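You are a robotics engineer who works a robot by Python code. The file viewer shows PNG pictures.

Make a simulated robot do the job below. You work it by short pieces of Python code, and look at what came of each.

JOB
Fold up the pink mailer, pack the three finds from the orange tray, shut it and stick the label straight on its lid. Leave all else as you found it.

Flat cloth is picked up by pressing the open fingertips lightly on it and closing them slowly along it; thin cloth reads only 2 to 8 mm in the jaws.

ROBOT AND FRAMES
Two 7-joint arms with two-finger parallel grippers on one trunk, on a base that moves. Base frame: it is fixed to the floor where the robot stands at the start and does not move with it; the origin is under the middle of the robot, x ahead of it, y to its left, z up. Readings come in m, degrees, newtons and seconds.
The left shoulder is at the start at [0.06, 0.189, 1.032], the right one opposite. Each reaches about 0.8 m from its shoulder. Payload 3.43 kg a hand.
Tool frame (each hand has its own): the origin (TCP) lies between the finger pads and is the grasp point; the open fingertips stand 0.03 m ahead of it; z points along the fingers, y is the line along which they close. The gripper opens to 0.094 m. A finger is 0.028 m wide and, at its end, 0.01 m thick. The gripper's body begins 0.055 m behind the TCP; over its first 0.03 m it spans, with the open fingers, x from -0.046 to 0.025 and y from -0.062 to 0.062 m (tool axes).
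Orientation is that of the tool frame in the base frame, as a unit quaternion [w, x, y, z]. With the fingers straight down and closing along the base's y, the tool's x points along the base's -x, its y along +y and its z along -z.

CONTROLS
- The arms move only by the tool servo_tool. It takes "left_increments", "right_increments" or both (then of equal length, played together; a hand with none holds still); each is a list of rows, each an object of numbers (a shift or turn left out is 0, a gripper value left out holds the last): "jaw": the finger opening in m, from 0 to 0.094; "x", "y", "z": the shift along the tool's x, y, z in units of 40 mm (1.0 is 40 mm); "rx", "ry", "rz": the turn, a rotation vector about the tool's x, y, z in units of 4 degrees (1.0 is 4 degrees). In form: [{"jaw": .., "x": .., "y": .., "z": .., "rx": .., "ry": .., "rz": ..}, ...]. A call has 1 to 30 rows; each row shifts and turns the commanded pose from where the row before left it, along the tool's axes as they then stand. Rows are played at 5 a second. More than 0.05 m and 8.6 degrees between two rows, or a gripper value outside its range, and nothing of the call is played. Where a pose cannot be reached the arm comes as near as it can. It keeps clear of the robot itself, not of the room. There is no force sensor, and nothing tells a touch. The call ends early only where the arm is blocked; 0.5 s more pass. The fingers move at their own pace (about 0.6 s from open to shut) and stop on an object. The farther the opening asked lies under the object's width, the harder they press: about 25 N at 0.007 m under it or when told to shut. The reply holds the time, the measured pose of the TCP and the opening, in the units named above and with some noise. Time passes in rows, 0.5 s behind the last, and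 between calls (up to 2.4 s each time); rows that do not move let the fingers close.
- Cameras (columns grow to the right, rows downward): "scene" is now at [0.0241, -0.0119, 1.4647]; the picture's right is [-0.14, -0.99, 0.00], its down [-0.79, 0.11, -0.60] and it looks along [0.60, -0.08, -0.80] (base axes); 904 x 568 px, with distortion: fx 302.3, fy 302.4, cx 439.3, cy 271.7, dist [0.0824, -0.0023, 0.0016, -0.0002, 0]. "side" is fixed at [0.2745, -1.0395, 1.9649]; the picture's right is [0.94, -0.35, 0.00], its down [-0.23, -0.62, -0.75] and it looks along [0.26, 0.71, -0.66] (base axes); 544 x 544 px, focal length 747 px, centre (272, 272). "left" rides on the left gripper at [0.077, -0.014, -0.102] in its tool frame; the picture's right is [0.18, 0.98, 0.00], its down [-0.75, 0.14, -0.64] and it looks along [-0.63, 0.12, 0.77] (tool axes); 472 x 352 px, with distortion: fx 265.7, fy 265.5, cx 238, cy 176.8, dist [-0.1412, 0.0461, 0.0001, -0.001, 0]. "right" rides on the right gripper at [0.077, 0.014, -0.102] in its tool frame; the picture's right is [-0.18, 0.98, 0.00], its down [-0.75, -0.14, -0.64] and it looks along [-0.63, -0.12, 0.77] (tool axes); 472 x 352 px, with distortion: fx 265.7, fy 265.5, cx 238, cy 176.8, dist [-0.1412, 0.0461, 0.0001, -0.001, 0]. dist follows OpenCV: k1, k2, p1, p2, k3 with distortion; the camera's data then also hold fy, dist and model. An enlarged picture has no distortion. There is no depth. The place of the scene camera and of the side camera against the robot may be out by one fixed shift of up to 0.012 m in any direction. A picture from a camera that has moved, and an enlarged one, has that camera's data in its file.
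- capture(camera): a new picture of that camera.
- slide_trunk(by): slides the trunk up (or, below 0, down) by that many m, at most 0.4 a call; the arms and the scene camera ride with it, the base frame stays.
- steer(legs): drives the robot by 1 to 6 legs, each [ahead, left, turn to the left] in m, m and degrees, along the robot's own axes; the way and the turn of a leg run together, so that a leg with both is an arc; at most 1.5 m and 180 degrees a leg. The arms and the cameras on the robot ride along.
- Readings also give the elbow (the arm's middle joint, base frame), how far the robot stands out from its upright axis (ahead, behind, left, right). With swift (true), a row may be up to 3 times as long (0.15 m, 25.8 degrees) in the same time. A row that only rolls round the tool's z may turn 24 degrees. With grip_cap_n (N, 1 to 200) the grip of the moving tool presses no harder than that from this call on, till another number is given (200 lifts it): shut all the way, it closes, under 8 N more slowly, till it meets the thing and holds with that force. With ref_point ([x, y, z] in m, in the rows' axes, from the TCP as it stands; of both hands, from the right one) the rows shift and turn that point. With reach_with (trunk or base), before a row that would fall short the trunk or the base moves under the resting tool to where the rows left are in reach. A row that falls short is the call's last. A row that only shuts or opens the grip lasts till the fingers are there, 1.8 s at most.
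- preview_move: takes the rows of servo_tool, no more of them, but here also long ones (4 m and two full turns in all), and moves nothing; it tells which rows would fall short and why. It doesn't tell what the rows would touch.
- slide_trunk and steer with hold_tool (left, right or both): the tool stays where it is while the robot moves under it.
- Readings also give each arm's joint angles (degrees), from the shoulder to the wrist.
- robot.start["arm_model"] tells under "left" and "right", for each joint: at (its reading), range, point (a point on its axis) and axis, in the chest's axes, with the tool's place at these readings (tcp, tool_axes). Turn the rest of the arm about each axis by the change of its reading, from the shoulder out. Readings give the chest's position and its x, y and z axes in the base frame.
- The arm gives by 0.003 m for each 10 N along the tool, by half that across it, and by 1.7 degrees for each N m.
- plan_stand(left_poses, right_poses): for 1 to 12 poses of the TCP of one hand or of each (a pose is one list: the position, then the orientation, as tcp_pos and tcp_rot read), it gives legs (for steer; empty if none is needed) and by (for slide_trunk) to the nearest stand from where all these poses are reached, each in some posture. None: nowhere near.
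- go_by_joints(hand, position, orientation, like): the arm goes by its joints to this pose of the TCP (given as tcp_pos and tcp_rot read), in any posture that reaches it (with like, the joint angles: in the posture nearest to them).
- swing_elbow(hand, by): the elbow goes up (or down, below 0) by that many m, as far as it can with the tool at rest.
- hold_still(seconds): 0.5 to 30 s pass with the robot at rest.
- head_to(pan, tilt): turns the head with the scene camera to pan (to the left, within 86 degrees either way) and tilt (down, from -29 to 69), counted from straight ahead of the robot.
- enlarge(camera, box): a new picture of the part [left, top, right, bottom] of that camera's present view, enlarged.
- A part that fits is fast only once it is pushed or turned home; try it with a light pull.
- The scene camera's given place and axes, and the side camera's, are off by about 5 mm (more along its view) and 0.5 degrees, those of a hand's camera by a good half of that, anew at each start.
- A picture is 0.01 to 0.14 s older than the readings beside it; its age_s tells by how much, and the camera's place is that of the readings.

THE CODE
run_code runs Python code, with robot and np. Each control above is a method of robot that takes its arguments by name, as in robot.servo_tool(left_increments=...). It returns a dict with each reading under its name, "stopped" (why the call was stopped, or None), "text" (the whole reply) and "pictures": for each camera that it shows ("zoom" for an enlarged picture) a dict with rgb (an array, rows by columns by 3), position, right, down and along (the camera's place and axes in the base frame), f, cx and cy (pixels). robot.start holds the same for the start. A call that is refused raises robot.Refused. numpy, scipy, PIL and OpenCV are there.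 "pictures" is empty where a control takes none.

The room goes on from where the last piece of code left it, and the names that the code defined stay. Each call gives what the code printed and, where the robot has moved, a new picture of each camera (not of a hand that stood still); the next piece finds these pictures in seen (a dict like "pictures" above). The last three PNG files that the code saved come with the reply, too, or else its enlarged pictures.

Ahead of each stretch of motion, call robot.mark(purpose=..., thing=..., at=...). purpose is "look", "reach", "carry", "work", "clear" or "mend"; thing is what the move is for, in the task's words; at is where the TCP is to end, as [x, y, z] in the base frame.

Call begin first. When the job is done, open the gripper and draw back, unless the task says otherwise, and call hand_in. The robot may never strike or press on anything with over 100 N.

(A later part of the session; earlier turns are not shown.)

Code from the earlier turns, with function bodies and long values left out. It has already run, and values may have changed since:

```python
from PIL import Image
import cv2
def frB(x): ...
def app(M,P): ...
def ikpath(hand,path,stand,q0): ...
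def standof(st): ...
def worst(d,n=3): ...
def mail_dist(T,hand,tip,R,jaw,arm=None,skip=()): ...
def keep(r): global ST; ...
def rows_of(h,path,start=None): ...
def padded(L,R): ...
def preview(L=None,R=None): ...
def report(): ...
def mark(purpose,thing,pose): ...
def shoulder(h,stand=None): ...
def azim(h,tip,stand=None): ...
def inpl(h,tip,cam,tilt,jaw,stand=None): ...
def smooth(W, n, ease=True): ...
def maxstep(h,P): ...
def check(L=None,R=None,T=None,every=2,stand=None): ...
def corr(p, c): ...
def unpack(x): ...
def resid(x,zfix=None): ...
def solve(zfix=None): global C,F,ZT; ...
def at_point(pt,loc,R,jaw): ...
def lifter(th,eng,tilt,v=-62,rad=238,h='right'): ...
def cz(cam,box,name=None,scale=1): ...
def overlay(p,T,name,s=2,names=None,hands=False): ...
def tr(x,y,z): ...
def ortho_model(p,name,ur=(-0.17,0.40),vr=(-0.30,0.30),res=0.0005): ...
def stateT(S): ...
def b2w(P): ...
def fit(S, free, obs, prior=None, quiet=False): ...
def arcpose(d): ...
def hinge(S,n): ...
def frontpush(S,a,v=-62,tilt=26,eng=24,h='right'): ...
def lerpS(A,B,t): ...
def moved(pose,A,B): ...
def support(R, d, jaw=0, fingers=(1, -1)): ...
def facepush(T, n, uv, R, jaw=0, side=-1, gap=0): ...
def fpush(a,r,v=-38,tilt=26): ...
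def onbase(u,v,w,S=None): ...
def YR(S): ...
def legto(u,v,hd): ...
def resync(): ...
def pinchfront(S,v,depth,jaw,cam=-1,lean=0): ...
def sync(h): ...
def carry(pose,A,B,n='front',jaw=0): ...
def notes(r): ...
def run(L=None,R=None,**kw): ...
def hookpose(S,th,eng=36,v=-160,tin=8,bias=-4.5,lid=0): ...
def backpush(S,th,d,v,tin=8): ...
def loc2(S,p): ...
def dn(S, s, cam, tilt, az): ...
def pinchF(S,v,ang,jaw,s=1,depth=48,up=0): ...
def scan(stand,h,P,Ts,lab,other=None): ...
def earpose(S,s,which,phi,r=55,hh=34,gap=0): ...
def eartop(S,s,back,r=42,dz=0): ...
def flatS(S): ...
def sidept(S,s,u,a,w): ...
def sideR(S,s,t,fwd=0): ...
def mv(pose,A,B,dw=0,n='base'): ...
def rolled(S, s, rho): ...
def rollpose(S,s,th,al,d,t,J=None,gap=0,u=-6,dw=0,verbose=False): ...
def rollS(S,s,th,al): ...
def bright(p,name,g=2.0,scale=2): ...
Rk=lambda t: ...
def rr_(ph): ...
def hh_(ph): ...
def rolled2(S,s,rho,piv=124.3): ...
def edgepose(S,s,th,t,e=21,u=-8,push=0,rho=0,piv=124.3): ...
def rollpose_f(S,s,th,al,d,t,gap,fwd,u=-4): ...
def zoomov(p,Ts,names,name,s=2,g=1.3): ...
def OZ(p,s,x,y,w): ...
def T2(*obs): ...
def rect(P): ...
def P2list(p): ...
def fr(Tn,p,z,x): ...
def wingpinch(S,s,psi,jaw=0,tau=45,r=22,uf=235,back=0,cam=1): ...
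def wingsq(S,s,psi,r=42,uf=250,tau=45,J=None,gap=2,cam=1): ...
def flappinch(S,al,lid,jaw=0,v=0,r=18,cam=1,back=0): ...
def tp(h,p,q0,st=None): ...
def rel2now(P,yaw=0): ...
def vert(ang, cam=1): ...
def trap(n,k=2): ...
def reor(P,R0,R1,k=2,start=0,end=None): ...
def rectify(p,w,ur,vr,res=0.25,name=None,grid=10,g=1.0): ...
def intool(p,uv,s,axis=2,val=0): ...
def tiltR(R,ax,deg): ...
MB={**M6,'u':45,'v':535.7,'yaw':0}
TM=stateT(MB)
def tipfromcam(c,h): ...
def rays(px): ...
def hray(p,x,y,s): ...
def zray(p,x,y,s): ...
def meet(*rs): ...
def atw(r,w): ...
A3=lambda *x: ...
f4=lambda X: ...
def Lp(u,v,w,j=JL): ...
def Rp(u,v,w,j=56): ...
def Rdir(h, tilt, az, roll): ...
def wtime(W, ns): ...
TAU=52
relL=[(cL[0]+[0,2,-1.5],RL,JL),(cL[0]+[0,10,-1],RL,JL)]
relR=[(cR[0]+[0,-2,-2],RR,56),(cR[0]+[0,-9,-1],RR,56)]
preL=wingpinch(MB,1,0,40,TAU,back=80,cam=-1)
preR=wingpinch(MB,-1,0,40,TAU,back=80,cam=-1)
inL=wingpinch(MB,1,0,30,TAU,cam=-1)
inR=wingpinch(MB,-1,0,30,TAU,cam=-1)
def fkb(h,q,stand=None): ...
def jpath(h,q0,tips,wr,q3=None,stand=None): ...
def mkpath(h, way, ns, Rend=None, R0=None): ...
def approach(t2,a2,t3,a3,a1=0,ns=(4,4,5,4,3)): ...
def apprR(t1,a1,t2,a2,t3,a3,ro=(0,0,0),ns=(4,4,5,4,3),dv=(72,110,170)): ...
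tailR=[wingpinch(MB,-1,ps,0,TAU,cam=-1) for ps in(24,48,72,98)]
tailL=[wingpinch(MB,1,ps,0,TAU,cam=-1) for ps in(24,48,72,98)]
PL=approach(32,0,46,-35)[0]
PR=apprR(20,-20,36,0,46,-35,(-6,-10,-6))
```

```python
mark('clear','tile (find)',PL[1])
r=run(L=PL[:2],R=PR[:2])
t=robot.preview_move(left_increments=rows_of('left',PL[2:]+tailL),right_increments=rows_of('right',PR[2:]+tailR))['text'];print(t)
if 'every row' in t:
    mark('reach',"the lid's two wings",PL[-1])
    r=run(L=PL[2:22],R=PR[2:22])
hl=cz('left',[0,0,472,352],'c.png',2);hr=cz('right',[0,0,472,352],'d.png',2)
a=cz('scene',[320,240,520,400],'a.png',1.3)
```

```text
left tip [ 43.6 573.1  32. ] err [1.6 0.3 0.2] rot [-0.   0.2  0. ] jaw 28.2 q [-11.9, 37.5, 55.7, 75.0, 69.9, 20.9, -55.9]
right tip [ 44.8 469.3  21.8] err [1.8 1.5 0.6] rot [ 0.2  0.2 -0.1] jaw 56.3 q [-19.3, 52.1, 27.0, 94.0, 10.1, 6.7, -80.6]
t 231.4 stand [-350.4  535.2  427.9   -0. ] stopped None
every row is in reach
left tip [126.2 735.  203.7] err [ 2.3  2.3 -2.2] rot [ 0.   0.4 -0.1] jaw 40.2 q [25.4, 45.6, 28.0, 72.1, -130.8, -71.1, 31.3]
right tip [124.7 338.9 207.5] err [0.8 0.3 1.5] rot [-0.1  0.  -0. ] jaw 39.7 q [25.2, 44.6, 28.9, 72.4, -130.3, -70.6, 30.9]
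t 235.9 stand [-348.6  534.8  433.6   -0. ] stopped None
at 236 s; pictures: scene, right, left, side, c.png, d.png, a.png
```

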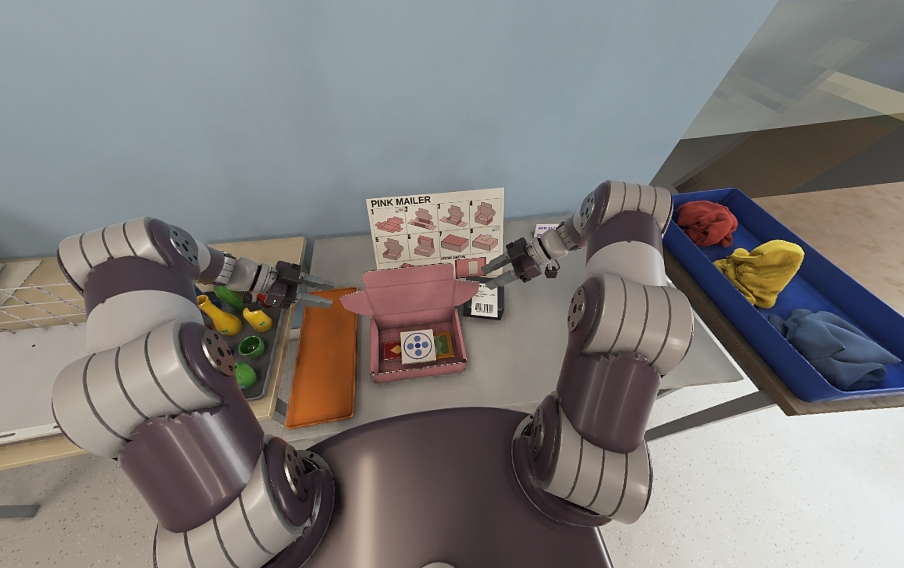

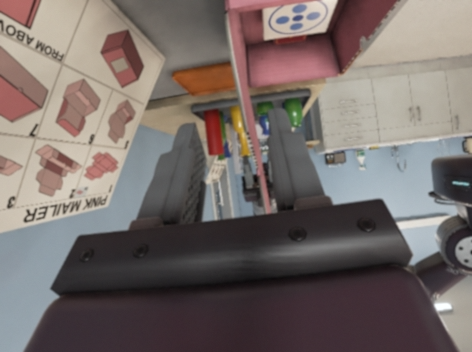

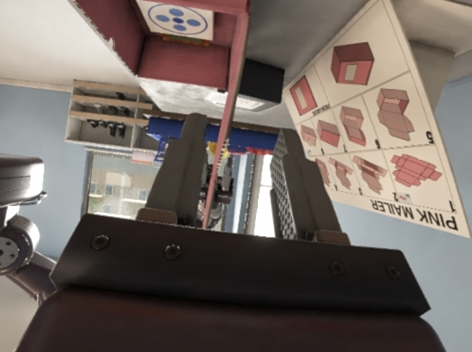

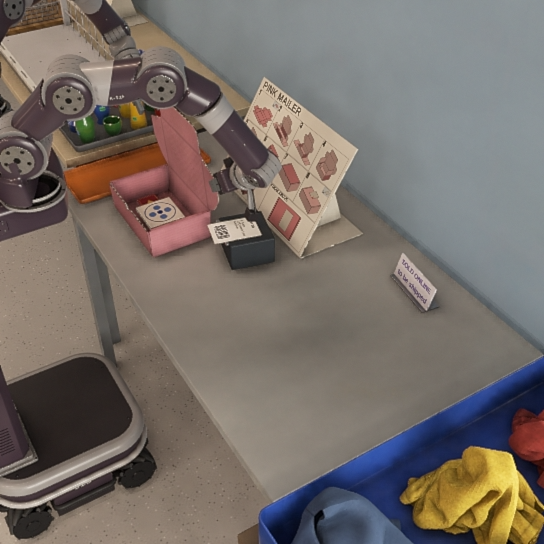

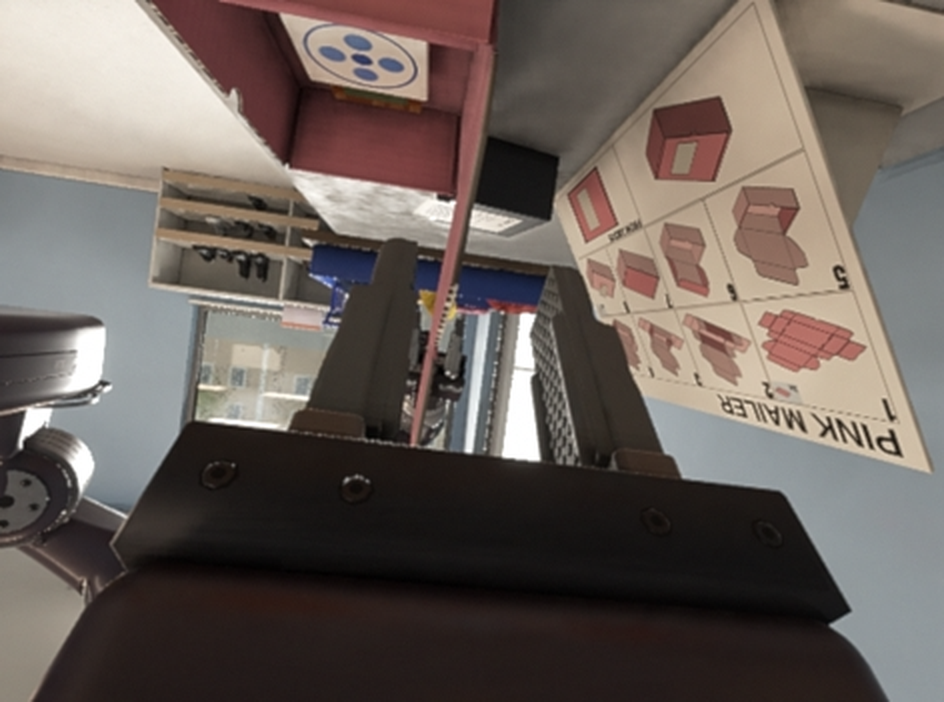

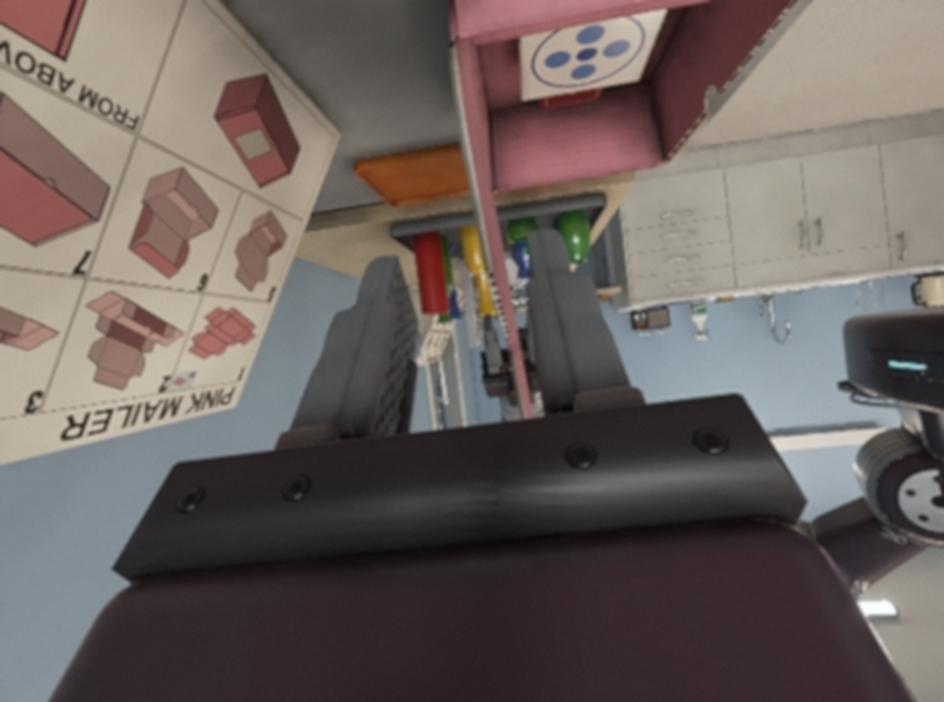

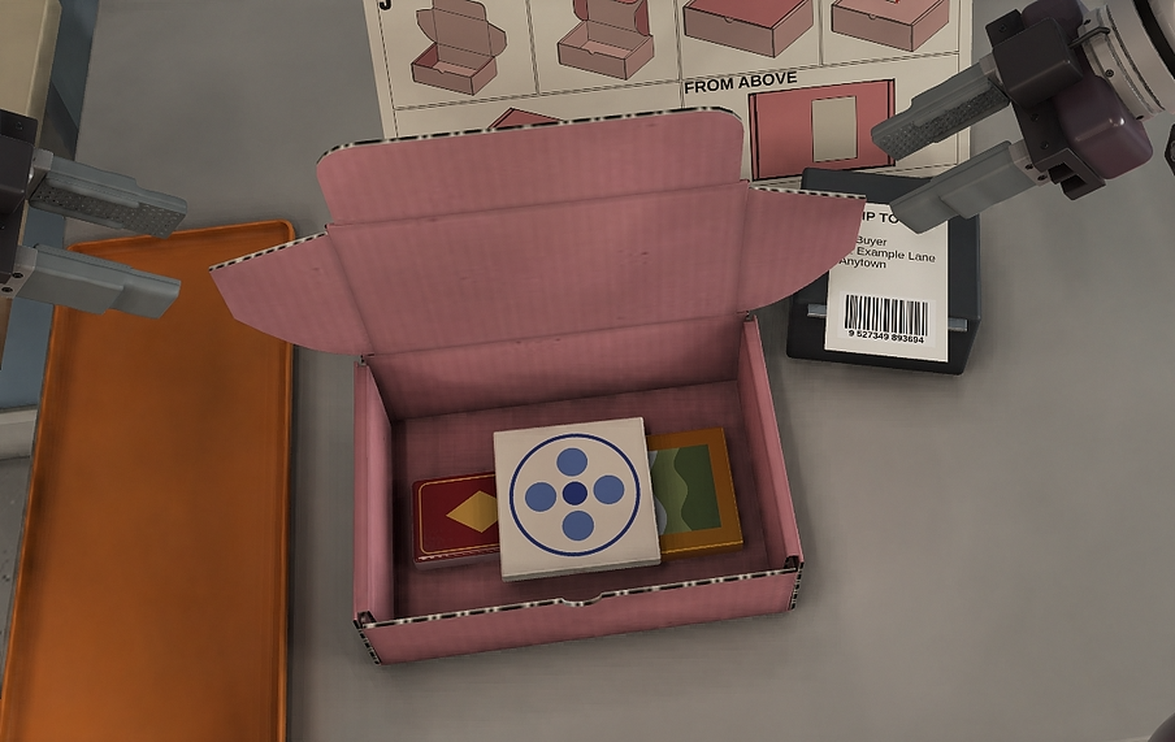

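```python
overlay(hl,TM,'c.png',2,['lid','wingL','flap','back']);overlay(hr,TM,'d.png',2,['lid','wingR','flap','back'])
overlay(a,TM,'a.png',1.3,['lid','wingL','wingR','flap','front','base'])
zA=cz('scene',[446,248,496,284],None);zB=cz('side',[262,185,312,240],None)
zLab=cz('scene',[458,272,512,324],None); zLab2=cz('side',[200,205,280,270],None)
zA_img=zA['rgb'];print(zA_img.shape)
```

```text
(571, 904, 3)
at 236 s; pictures: c.png, d.png, a.png
```

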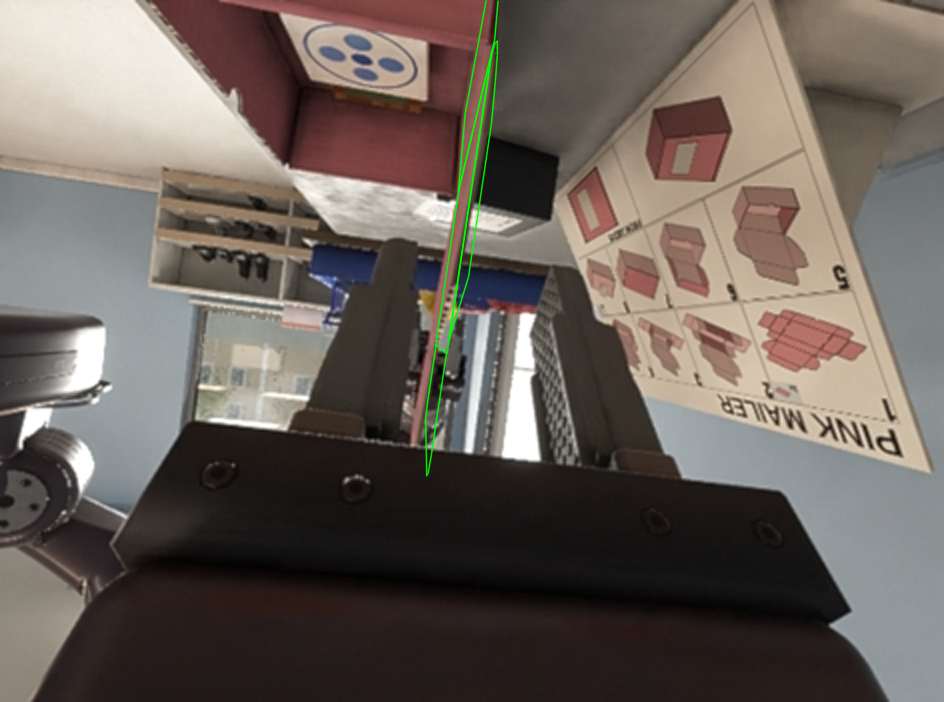

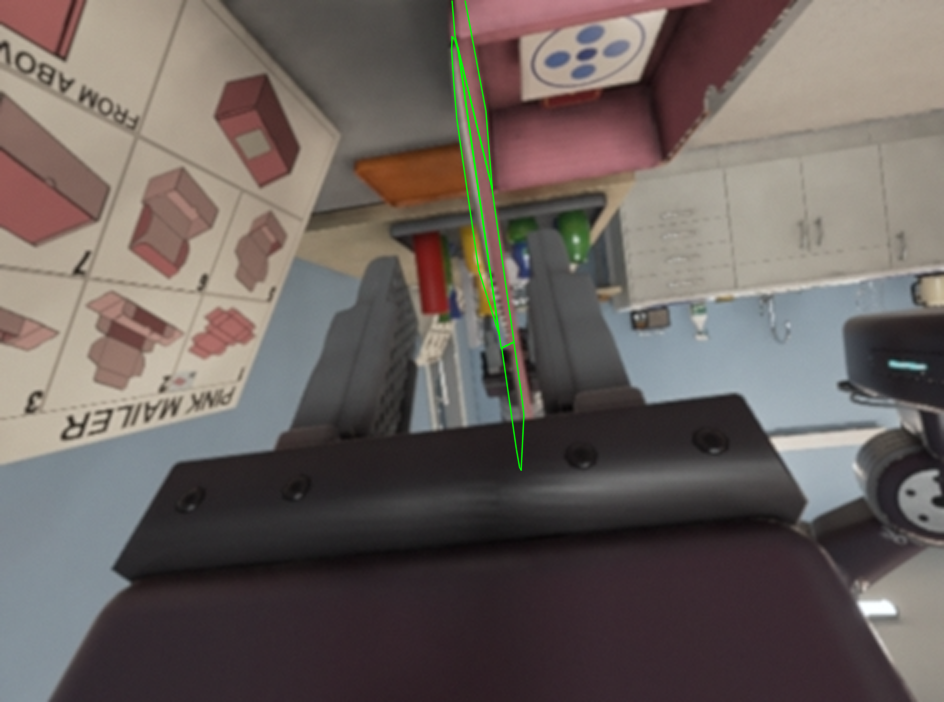

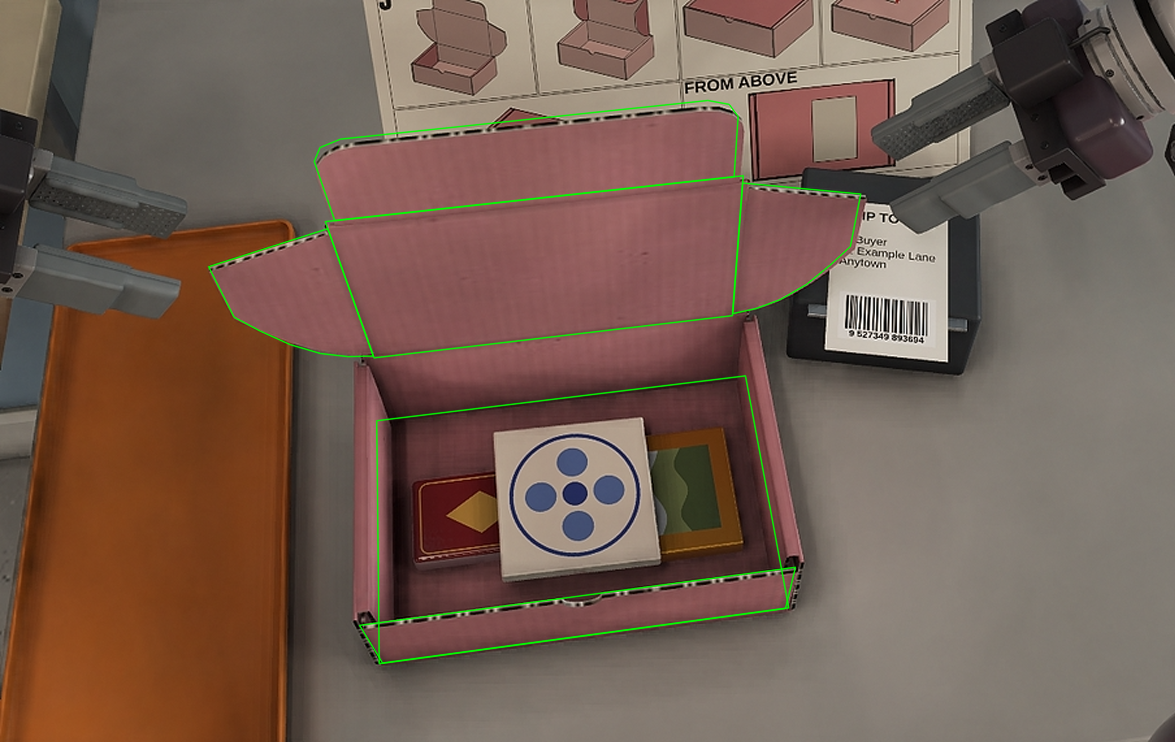

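```python
M2={**MB,'lid':4.3}
z1=cz('scene',[335,265,400,330],None);z2=cz('scene',[425,255,490,320],None)
T2_=stateT(M2)
def onpanel(p,s,x,y,Tn,off=1.35):
    o,d=zray(p,x,y,s);Ti=np.linalg.inv(Tn);o=app(Ti,o);d=Ti[:3,:3]@d
    return (o+d*(off-o[2])/d[2]).round(1)
def flatten(p,Tn,ur,vr,res,name,off=1.35,g=1.3):
    us=np.arange(ur[1],ur[0],-res);vs=np.arange(vr[1],vr[0],-res);U,V=np.meshgrid(us,vs,indexing='ij')
    X=b2w(app(Tn,np.stack([U.ravel(),V.ravel(),np.full(U.size,off)],1)));d=X-p['position'];zc=d@p['along']
    x=p['cx']+p['f']*(d@p['right'])/zc;y=p['cy']+p['f']*(d@p['down'])/zc
    im=cv2.remap(p['rgb'],(x-0.5).reshape(U.shape).astype(np.float32),(y-0.5).reshape(U.shape).astype(np.float32),cv2.INTER_CUBIC)
    im=np.clip(im*g,0,255).astype(np.uint8)
    for u in np.arange(np.ceil(ur[0]/10)*10,ur[1],10):
        r_=int(round((ur[1]-u)/res));cv2.line(im,(0,r_),(12,r_),(0,255,0),1);cv2.putText(im,str(int(u)),(14,r_+4),0,0.4,(0,255,0),1)
    for v in np.arange(np.ceil(vr[0]/10)*10,vr[1],10):
        c_=int(round((vr[1]-v)/res));cv2.line(im,(c_,0),(c_,12),(0,255,0),1);cv2.putText(im,str(int(v)),(c_-12,24),0,0.35,(0,255,0),1)
    if name: Image.fromarray(im).save(name)
    return im
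i1=flatten(z1,T2_['lid'],(140,330),(85,195),0.2,None);i2=flatten(z2,T2_['lid'],(140,330),(-195,-85),0.2,None)
Image.fromarray(np.hstack([i1,i2])).save('a.png')
Image.fromarray(zA['rgb']).save('b.png');Image.fromarray(zLab['rgb']).save('c.png')
```

```text
at 236 s; pictures: a.png, b.png, c.png
```

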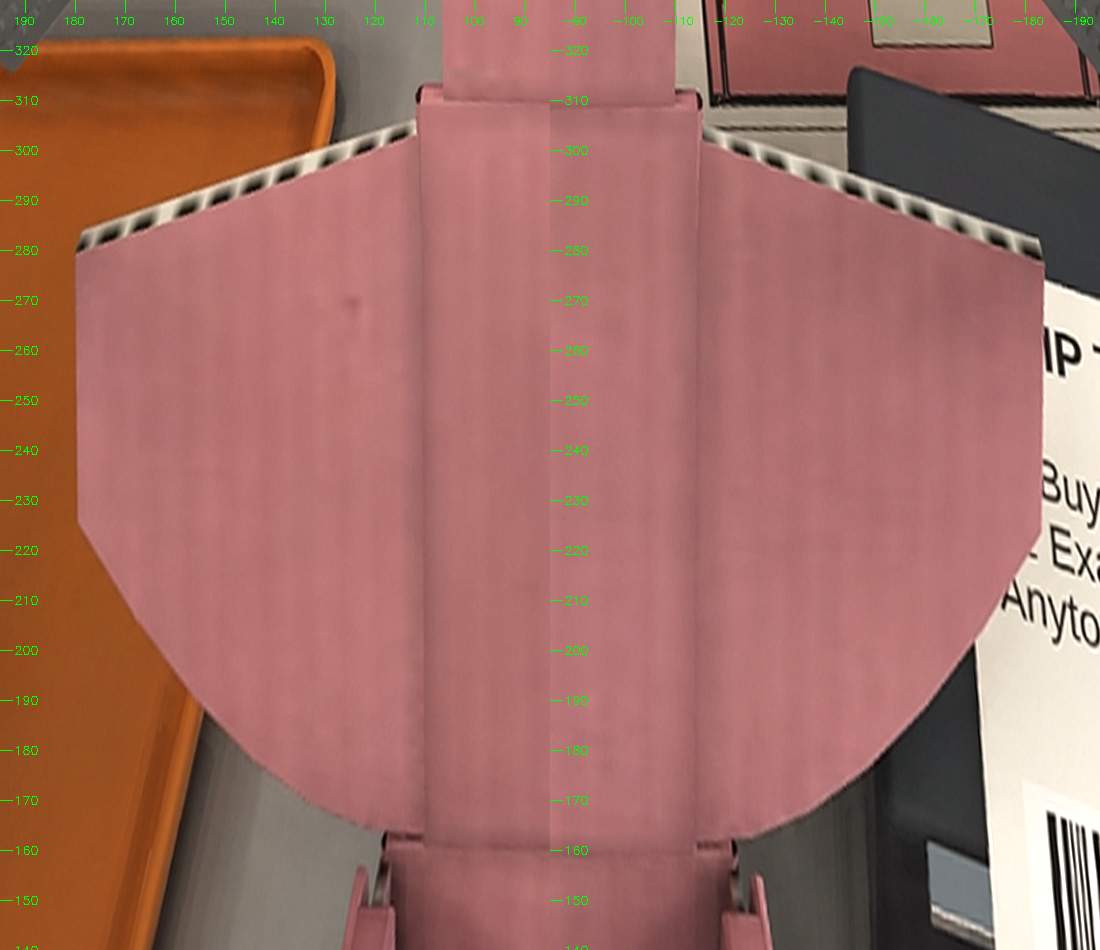

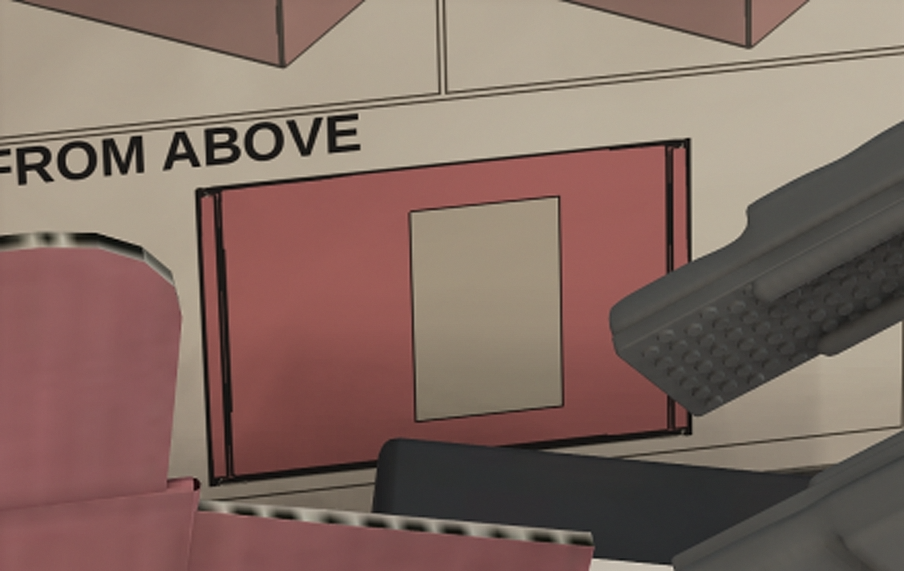

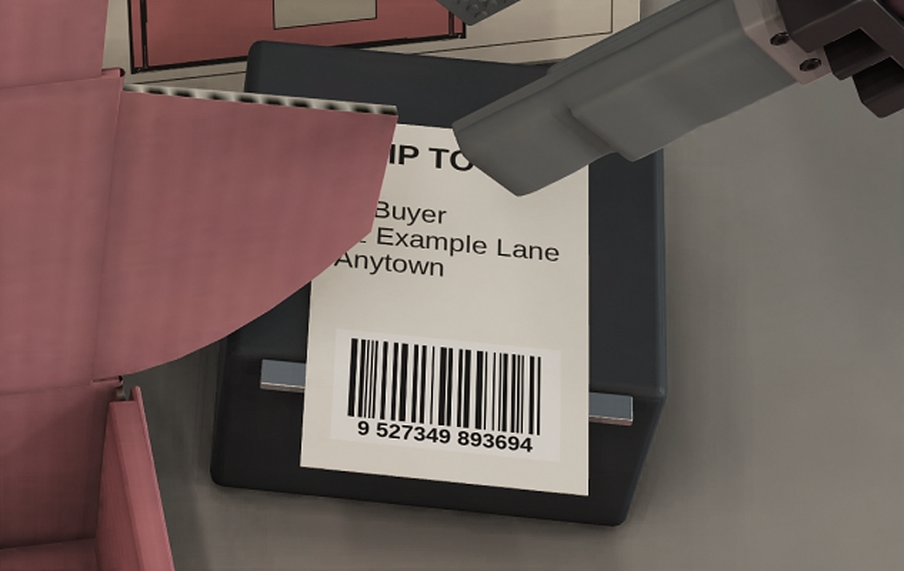

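```python
MB={**MB,'lid':4.3,'v':534.9}
def wp(s,psi,jaw,back=0,S=None): return wingpinch(S or MB,s,psi,jaw,TAU,back=back,cam=-1)
PS=98*trap(14,2)
def seq(s): return [wp(s,0,j,b) for j,b in((38,62),(32,36),(24,12),(14,0),(0,0))]+[wp(s,ps,0) for ps in PS]
PL,PR=seq(1),seq(-1)
Ts=[stateT(MB)]*5+[stateT({**MB,'wingL':p,'wingR':p}) for p in PS]
IK=check(L=PL,R=PR,T=Ts,every=3)
t=robot.preview_move(left_increments=rows_of('left',PL),right_increments=rows_of('right',PR))['text'];print(t)
if 'every row' in t:
    mark('reach',"the lid's two wings",PL[4])
    r=run(L=PL[:5],R=PR[:5])
    if max(ST['left_opening'],ST['right_opening'])<0.008:
        mark('work',"fold the lid's two wings in",PL[-1])
        r=run(L=PL[5:],R=PR[5:])
a=cz('scene',[320,240,520,400],'a.png',1.3);b=cz('side',[80,80,260,260],'b.png',1.5)
```

```text
left maxstep (np.float64(26.0), np.float64(8.2))
right maxstep (np.float64(26.0), np.float64(8.2))
 0 | L [  24   45   29   74 -128  -68   28] e0 wares2:82 wingL/f-:19 lid/f+:65 | R [  24   45   30   74 -128  -68   28] e0 easel:94 wingR/f+:19 lid/f+:65 | hh f+:348
 3 | L [  18   49   30   75 -121  -62   24] e0 wares:98 wingL/f+:7 lid/f+:15 | R [  18   49   31   75 -121  -62   24] e0 printer:62 wingR/f-:7 lid/f-:15 | hh f+:251
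 6 | L [  19   46   33   82 -112  -58   20] e0 wares:99 wingL/F-:-0 lid/f+:13 | R [  19   45   33   82 -112  -58   20] e0 printer:63 wingR/F-:-0 lid/f+:13 | hh f-:248
 9 | L [ 18  33  46  95 -78 -52   5] e0 wares:126 wingL/F-:-0 lid/f+:13 | R [ 18  33  46  95 -79 -52   5] e0 label:63 wingR/F-:-0 lid/f+:13 | hh f-:236
12 | L [  9  24  58 103 -38 -58  -5] e0 tray:140 wingL/f+:-0 lid/f+:13 | R [  9  23  59 103 -38 -58  -5] e0 printer:63 wingR/f-:-0 lid/f+:13 | hh body:211
15 | L [-13  21  62 106   4 -64   1] e0 tray:143 wingL/f-:-0 lid/f+:13 | R [-13  21  63 106   4 -64   1] e0 printer:67 wingR/f+:-0 lid/f+:13 | hh body:136
18 | L [-28  24  59 104  33 -60   5] e0 table:144 wingL/f-:-0 lid/f-:12 | R [-28  24  59 104  33 -60   5] e0 printer:70 wingR/F+:-0 lid/f+:12 | hh elb:54
every row is in reach
left tip [124.9 670.2 156.4] err [ 0.9  1.3 -0.3] rot [-0.2  0.4  0.2] jaw 6.1 q [17.8, 48.4, 32.6, 73.1, -121.4, -62.9, 25.6]
right tip [125.9 401.1 156.3] err [ 1.8  0.2 -0.3] rot [0.2 0.3 0.3] jaw 6.2 q [17.6, 48.3, 33.0, 72.5, -121.7, -63.3, 25.8]
t 237.5 stand [-350.2  535.2  433.2   -0. ] stopped None
left tip [105.9 645.  155.1] err [ 3.7  1.2 -0.7] rot [-0.1  0.2 -0.4] jaw 6.2 q [-26.7, 18.7, 65.3, 99.1, 33.0, -56.7, 2.5]
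right tip [103.7 426.5 155.4] err [ 1.5  0.5 -0.4] rot [-0.   0.1  0.2] jaw 6.3 q [-27.2, 18.1, 66.1, 99.1, 33.5, -57.0, 2.6]
t 240.8 stand [-350.9  535.1  433.3   -0. ] stopped None
at 241 s; pictures: scene, right, left, side, a.png, b.png
```

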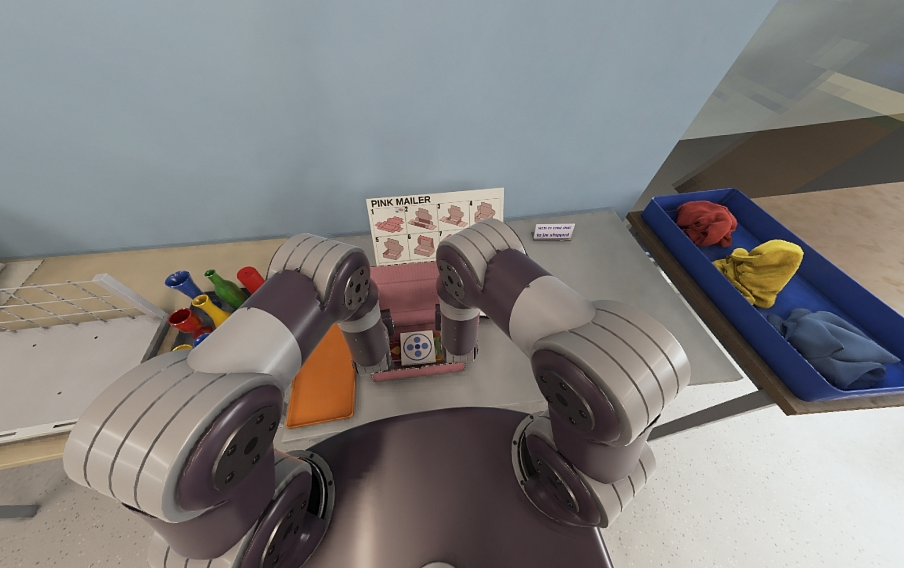

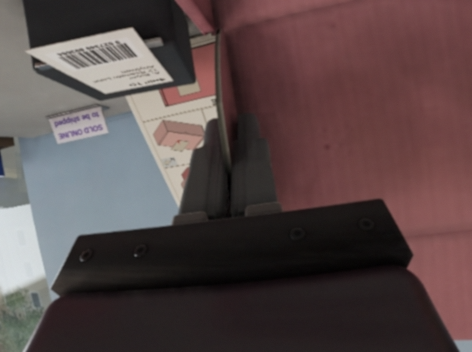

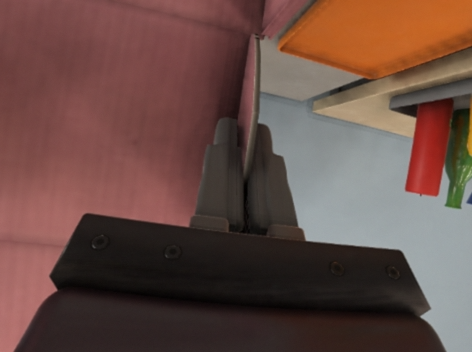

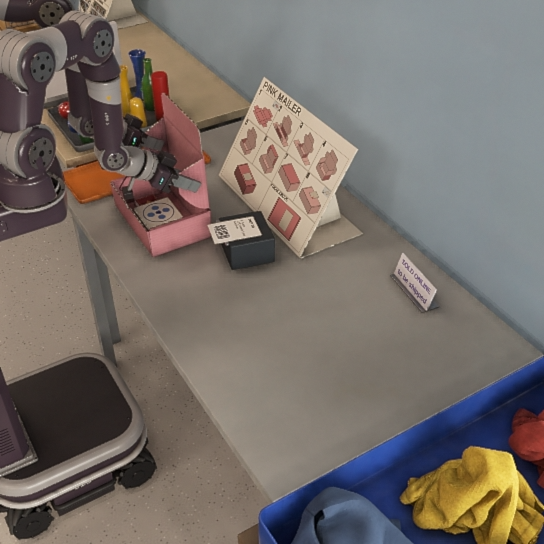

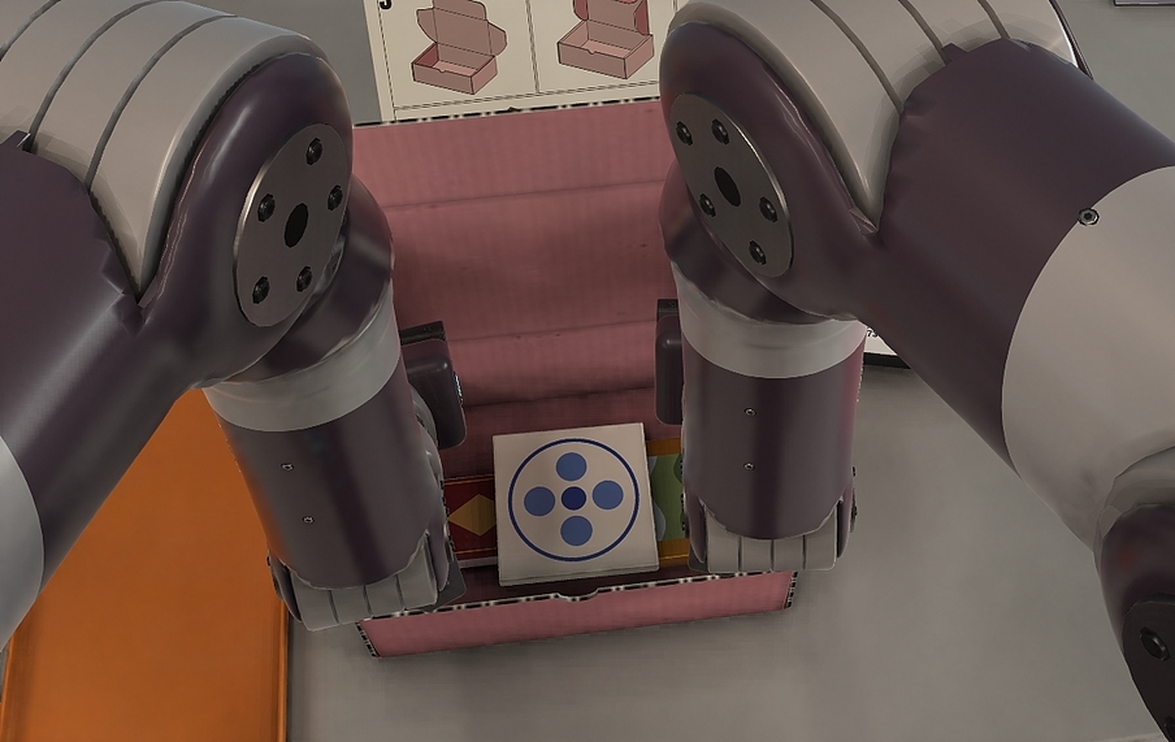

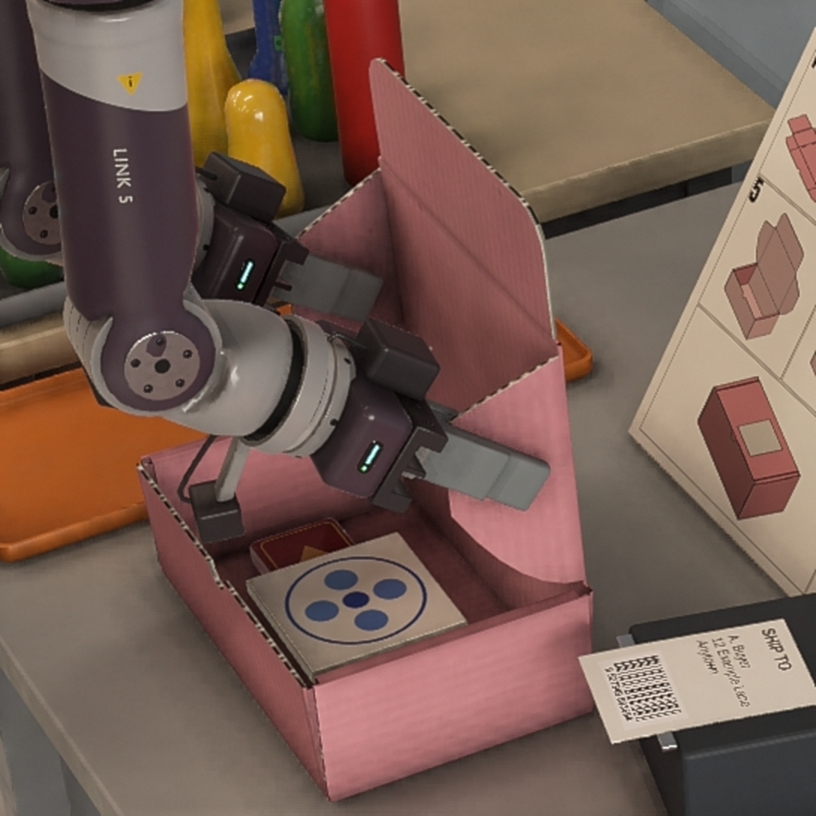

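```python
S1={**MB,'wingL':98,'wingR':98}
overlay(a,stateT(S1),'a.png',1.3,['lid','flap','front','base']);overlay(b,stateT(S1),'b.png',1.5,['lid','flap','front','outR','wingR'])
```

```text
at 241 s; pictures: a.png, b.png
```

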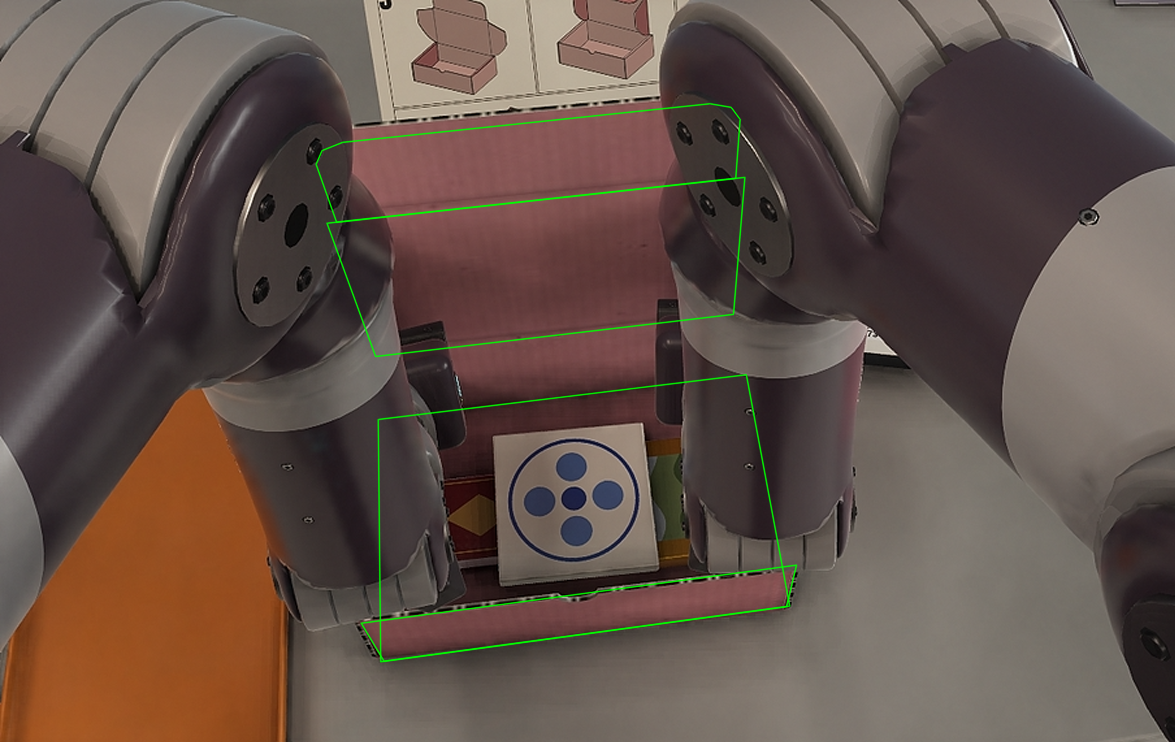

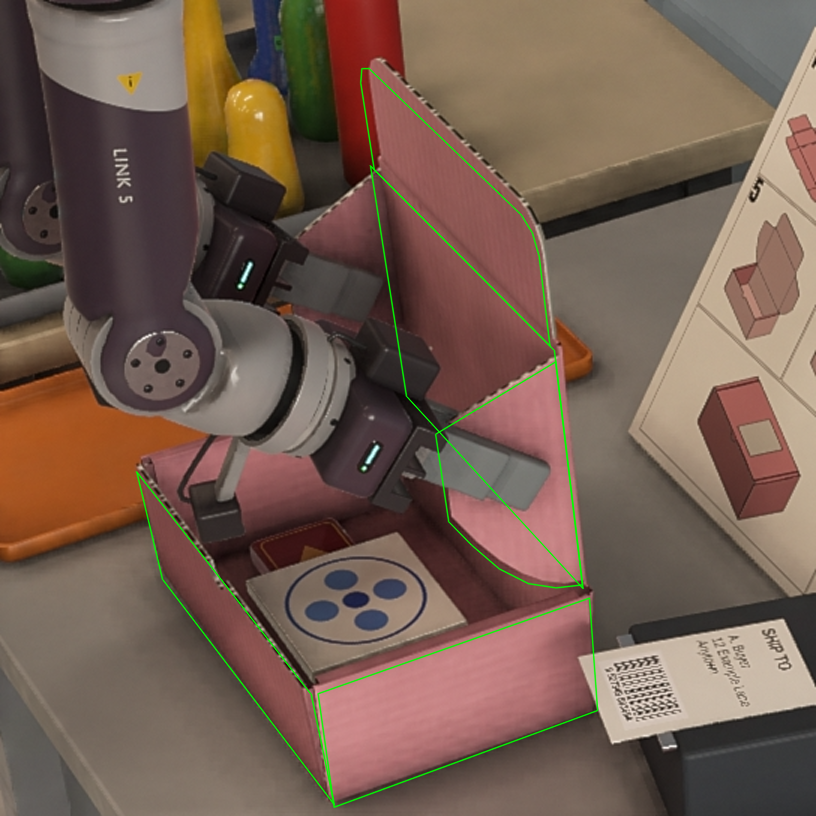

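```python
steps=[(94,4,0),(87,12,0),(79,24,2),(71,36,8),(63,40,24),(56,40,50),(49,40,74),(41,40,84),(33,40,84),(25,38,82),(17,36,78),(9,34,74),(3,32,70),(0,32,66)]
def seq(s):
    P=[wp(s,ps,j,b) for ps,j,b in steps]
    for k,(df,dw) in zip((-3,-2,-1),((1,-2),(5,-4),(9,-5))): P[k]=(P[k][0]+[-df,0,dw],P[k][1],P[k][2])
    return P
PL,PR=seq(1),seq(-1)
Ts=[stateT({**MB,'wingL':p,'wingR':p}) for p in [94,82,65,52]+[50]*10]
IK=check(L=PL,R=PR,T=Ts,every=1)
t=robot.preview_move(left_increments=rows_of('left',PL),right_increments=rows_of('right',PR))['text'];print(t)
if 'every row' in t:
    mark('reach',"the lid's two wings, to crease them flat",wingsq(MB,1,50,42,250,TAU,cam=-1))
    r=run(L=PL,R=PR)
a=cz('scene',[320,240,520,400],'a.png',1.3);hl=cz('left',[0,0,472,352],'c.png',2);hr=cz('right',[0,0,472,352],'d.png',2)
```

```text
left maxstep (np.float64(27.5), np.float64(8.0))
right maxstep (np.float64(27.5), np.float64(8.0))
 0 | L [-24  18  66 100  27 -59   3] e0 table:144 wingL/F+:2 lid/f-:13 | R [-24  18  67 100  27 -58   3] e0 printer:69 wingR/f-:2 lid/f+:13 | hh elb:88
 1 | L [-18  17  67 102  14 -60   2] e0 table:144 wingL/F+:0 lid/f-:14 | R [-18  17  68 101  14 -60   2] e0 printer:66 wingR/F-:0 lid/f+:14 | hh body:122
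 2 | L [-10  17  67 103   0 -61  -1] e0 tray:142 wingL/F+:-5 lid/f-:17 | R [-10  17  68 103  -1 -61  -1] e0 label:64 wingR/F-:-5 lid/f+:17 | hh body:145
 3 | L [ -2  17  66 104 -15 -61  -3] e0 tray:144 wingL/F+:-4 lid/f-:25 | R [ -2  17  67 104 -15 -61  -3] e0 label:65 wingR/F-:-4 lid/f+:25 | hh body:172
 4 | L [  7  16  64 107 -31 -60  -5] e0 tray:153 wingL/F+:5 lid/f-:38 | R [  7  16  64 106 -31 -59  -5] e0 label:74 wingR/F-:5 lid/f+:38 | hh f-:200
 5 | L [ 17  14  61 110 -47 -57  -6] e0 tray:169 wingL/f+:13 lid/f-:56 | R [ 17  14  61 110 -47 -57  -6] e0 label:90 wingR/f-:13 lid/f+:56 | hh f-:233
 6 | L [ 25  15  55 112 -64 -54  -3] e0 wares:158 wingL/f-:21 lid/f+:74 | R [ 25  15  55 111 -64 -54  -3] e0 label:104 wingR/f+:21 lid/f+:74 | hh f-:273
 7 | L [ 29  19  49 109 -80 -53   2] e0 wares:130 wingL/f-:22 lid/f+:82 | R [ 30  19  49 109 -80 -53   3] e0 label:110 wingR/f+:22 lid/f+:82 | hh f-:305
 8 | L [ 30  24  43 104 -93 -53   9] e0 wares:110 wingL/f-:22 lid/f+:82 | R [ 31  24  43 104 -93 -53   9] e0 label:111 wingR/f+:22 lid/f-:82 | hh f-:325
 9 | L [  30   30   37   99 -104  -55   15] e0 wares2:95 wingL/f-:23 lid/f+:80 | R [  30   30   37   99 -104  -55   15] e0 label:109 wingR/f+:23 lid/f+:80 | hh f-:341
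10 | L [  29   36   32   93 -113  -58   20] e0 wares2:87 wingL/f-:24 lid/f-:77 | R [  29   36   32   93 -113  -58   20] e0 label:107 wingR/f+:24 lid/f+:77 | hh f-:351
11 | L [  27   42   27   86 -121  -62   24] e0 wares2:80 wingL/f-:28 lid/f+:74 | R [  27   42   27   86 -121  -62   24] e0 label:103 wingR/f+:28 lid/f-:74 | hh f-:357
12 | L [  25   46   24   82 -126  -65   25] e0 wares2:78 wingL/f-:30 lid/f+:70 | R [  25   46   24   82 -126  -65   25] e0 label:99 wingR/f+:30 lid/f-:70 | hh f-:358
13 | L [  25   48   23   81 -128  -67   26] e0 wares2:78 wingL/f-:28 lid/f+:66 | R [  25   48   23   80 -128  -67   26] e0 label:95 wingR/f+:28 lid/f-:66 | hh f+:355
every row is in reach
left tip [116.4 722.5 191.6] err [ 3.   1.5 -0.7] rot [-0.1  0.2 -0. ] jaw 31.5 q [24.6, 45.5, 28.7, 76.1, -128.1, -67.6, 26.7]
right tip [115.  349.  192.7] err [1.6 0.1 0.4] rot [ 0.1 -0.   0.1] jaw 31.8 q [24.6, 45.1, 29.1, 75.9, -128.2, -67.7, 26.8]
t 244.2 stand [-350.8  535.4  432.4   -0. ] stopped None
at 244 s; pictures: scene, right, left, side, a.png, c.png, d.png
```

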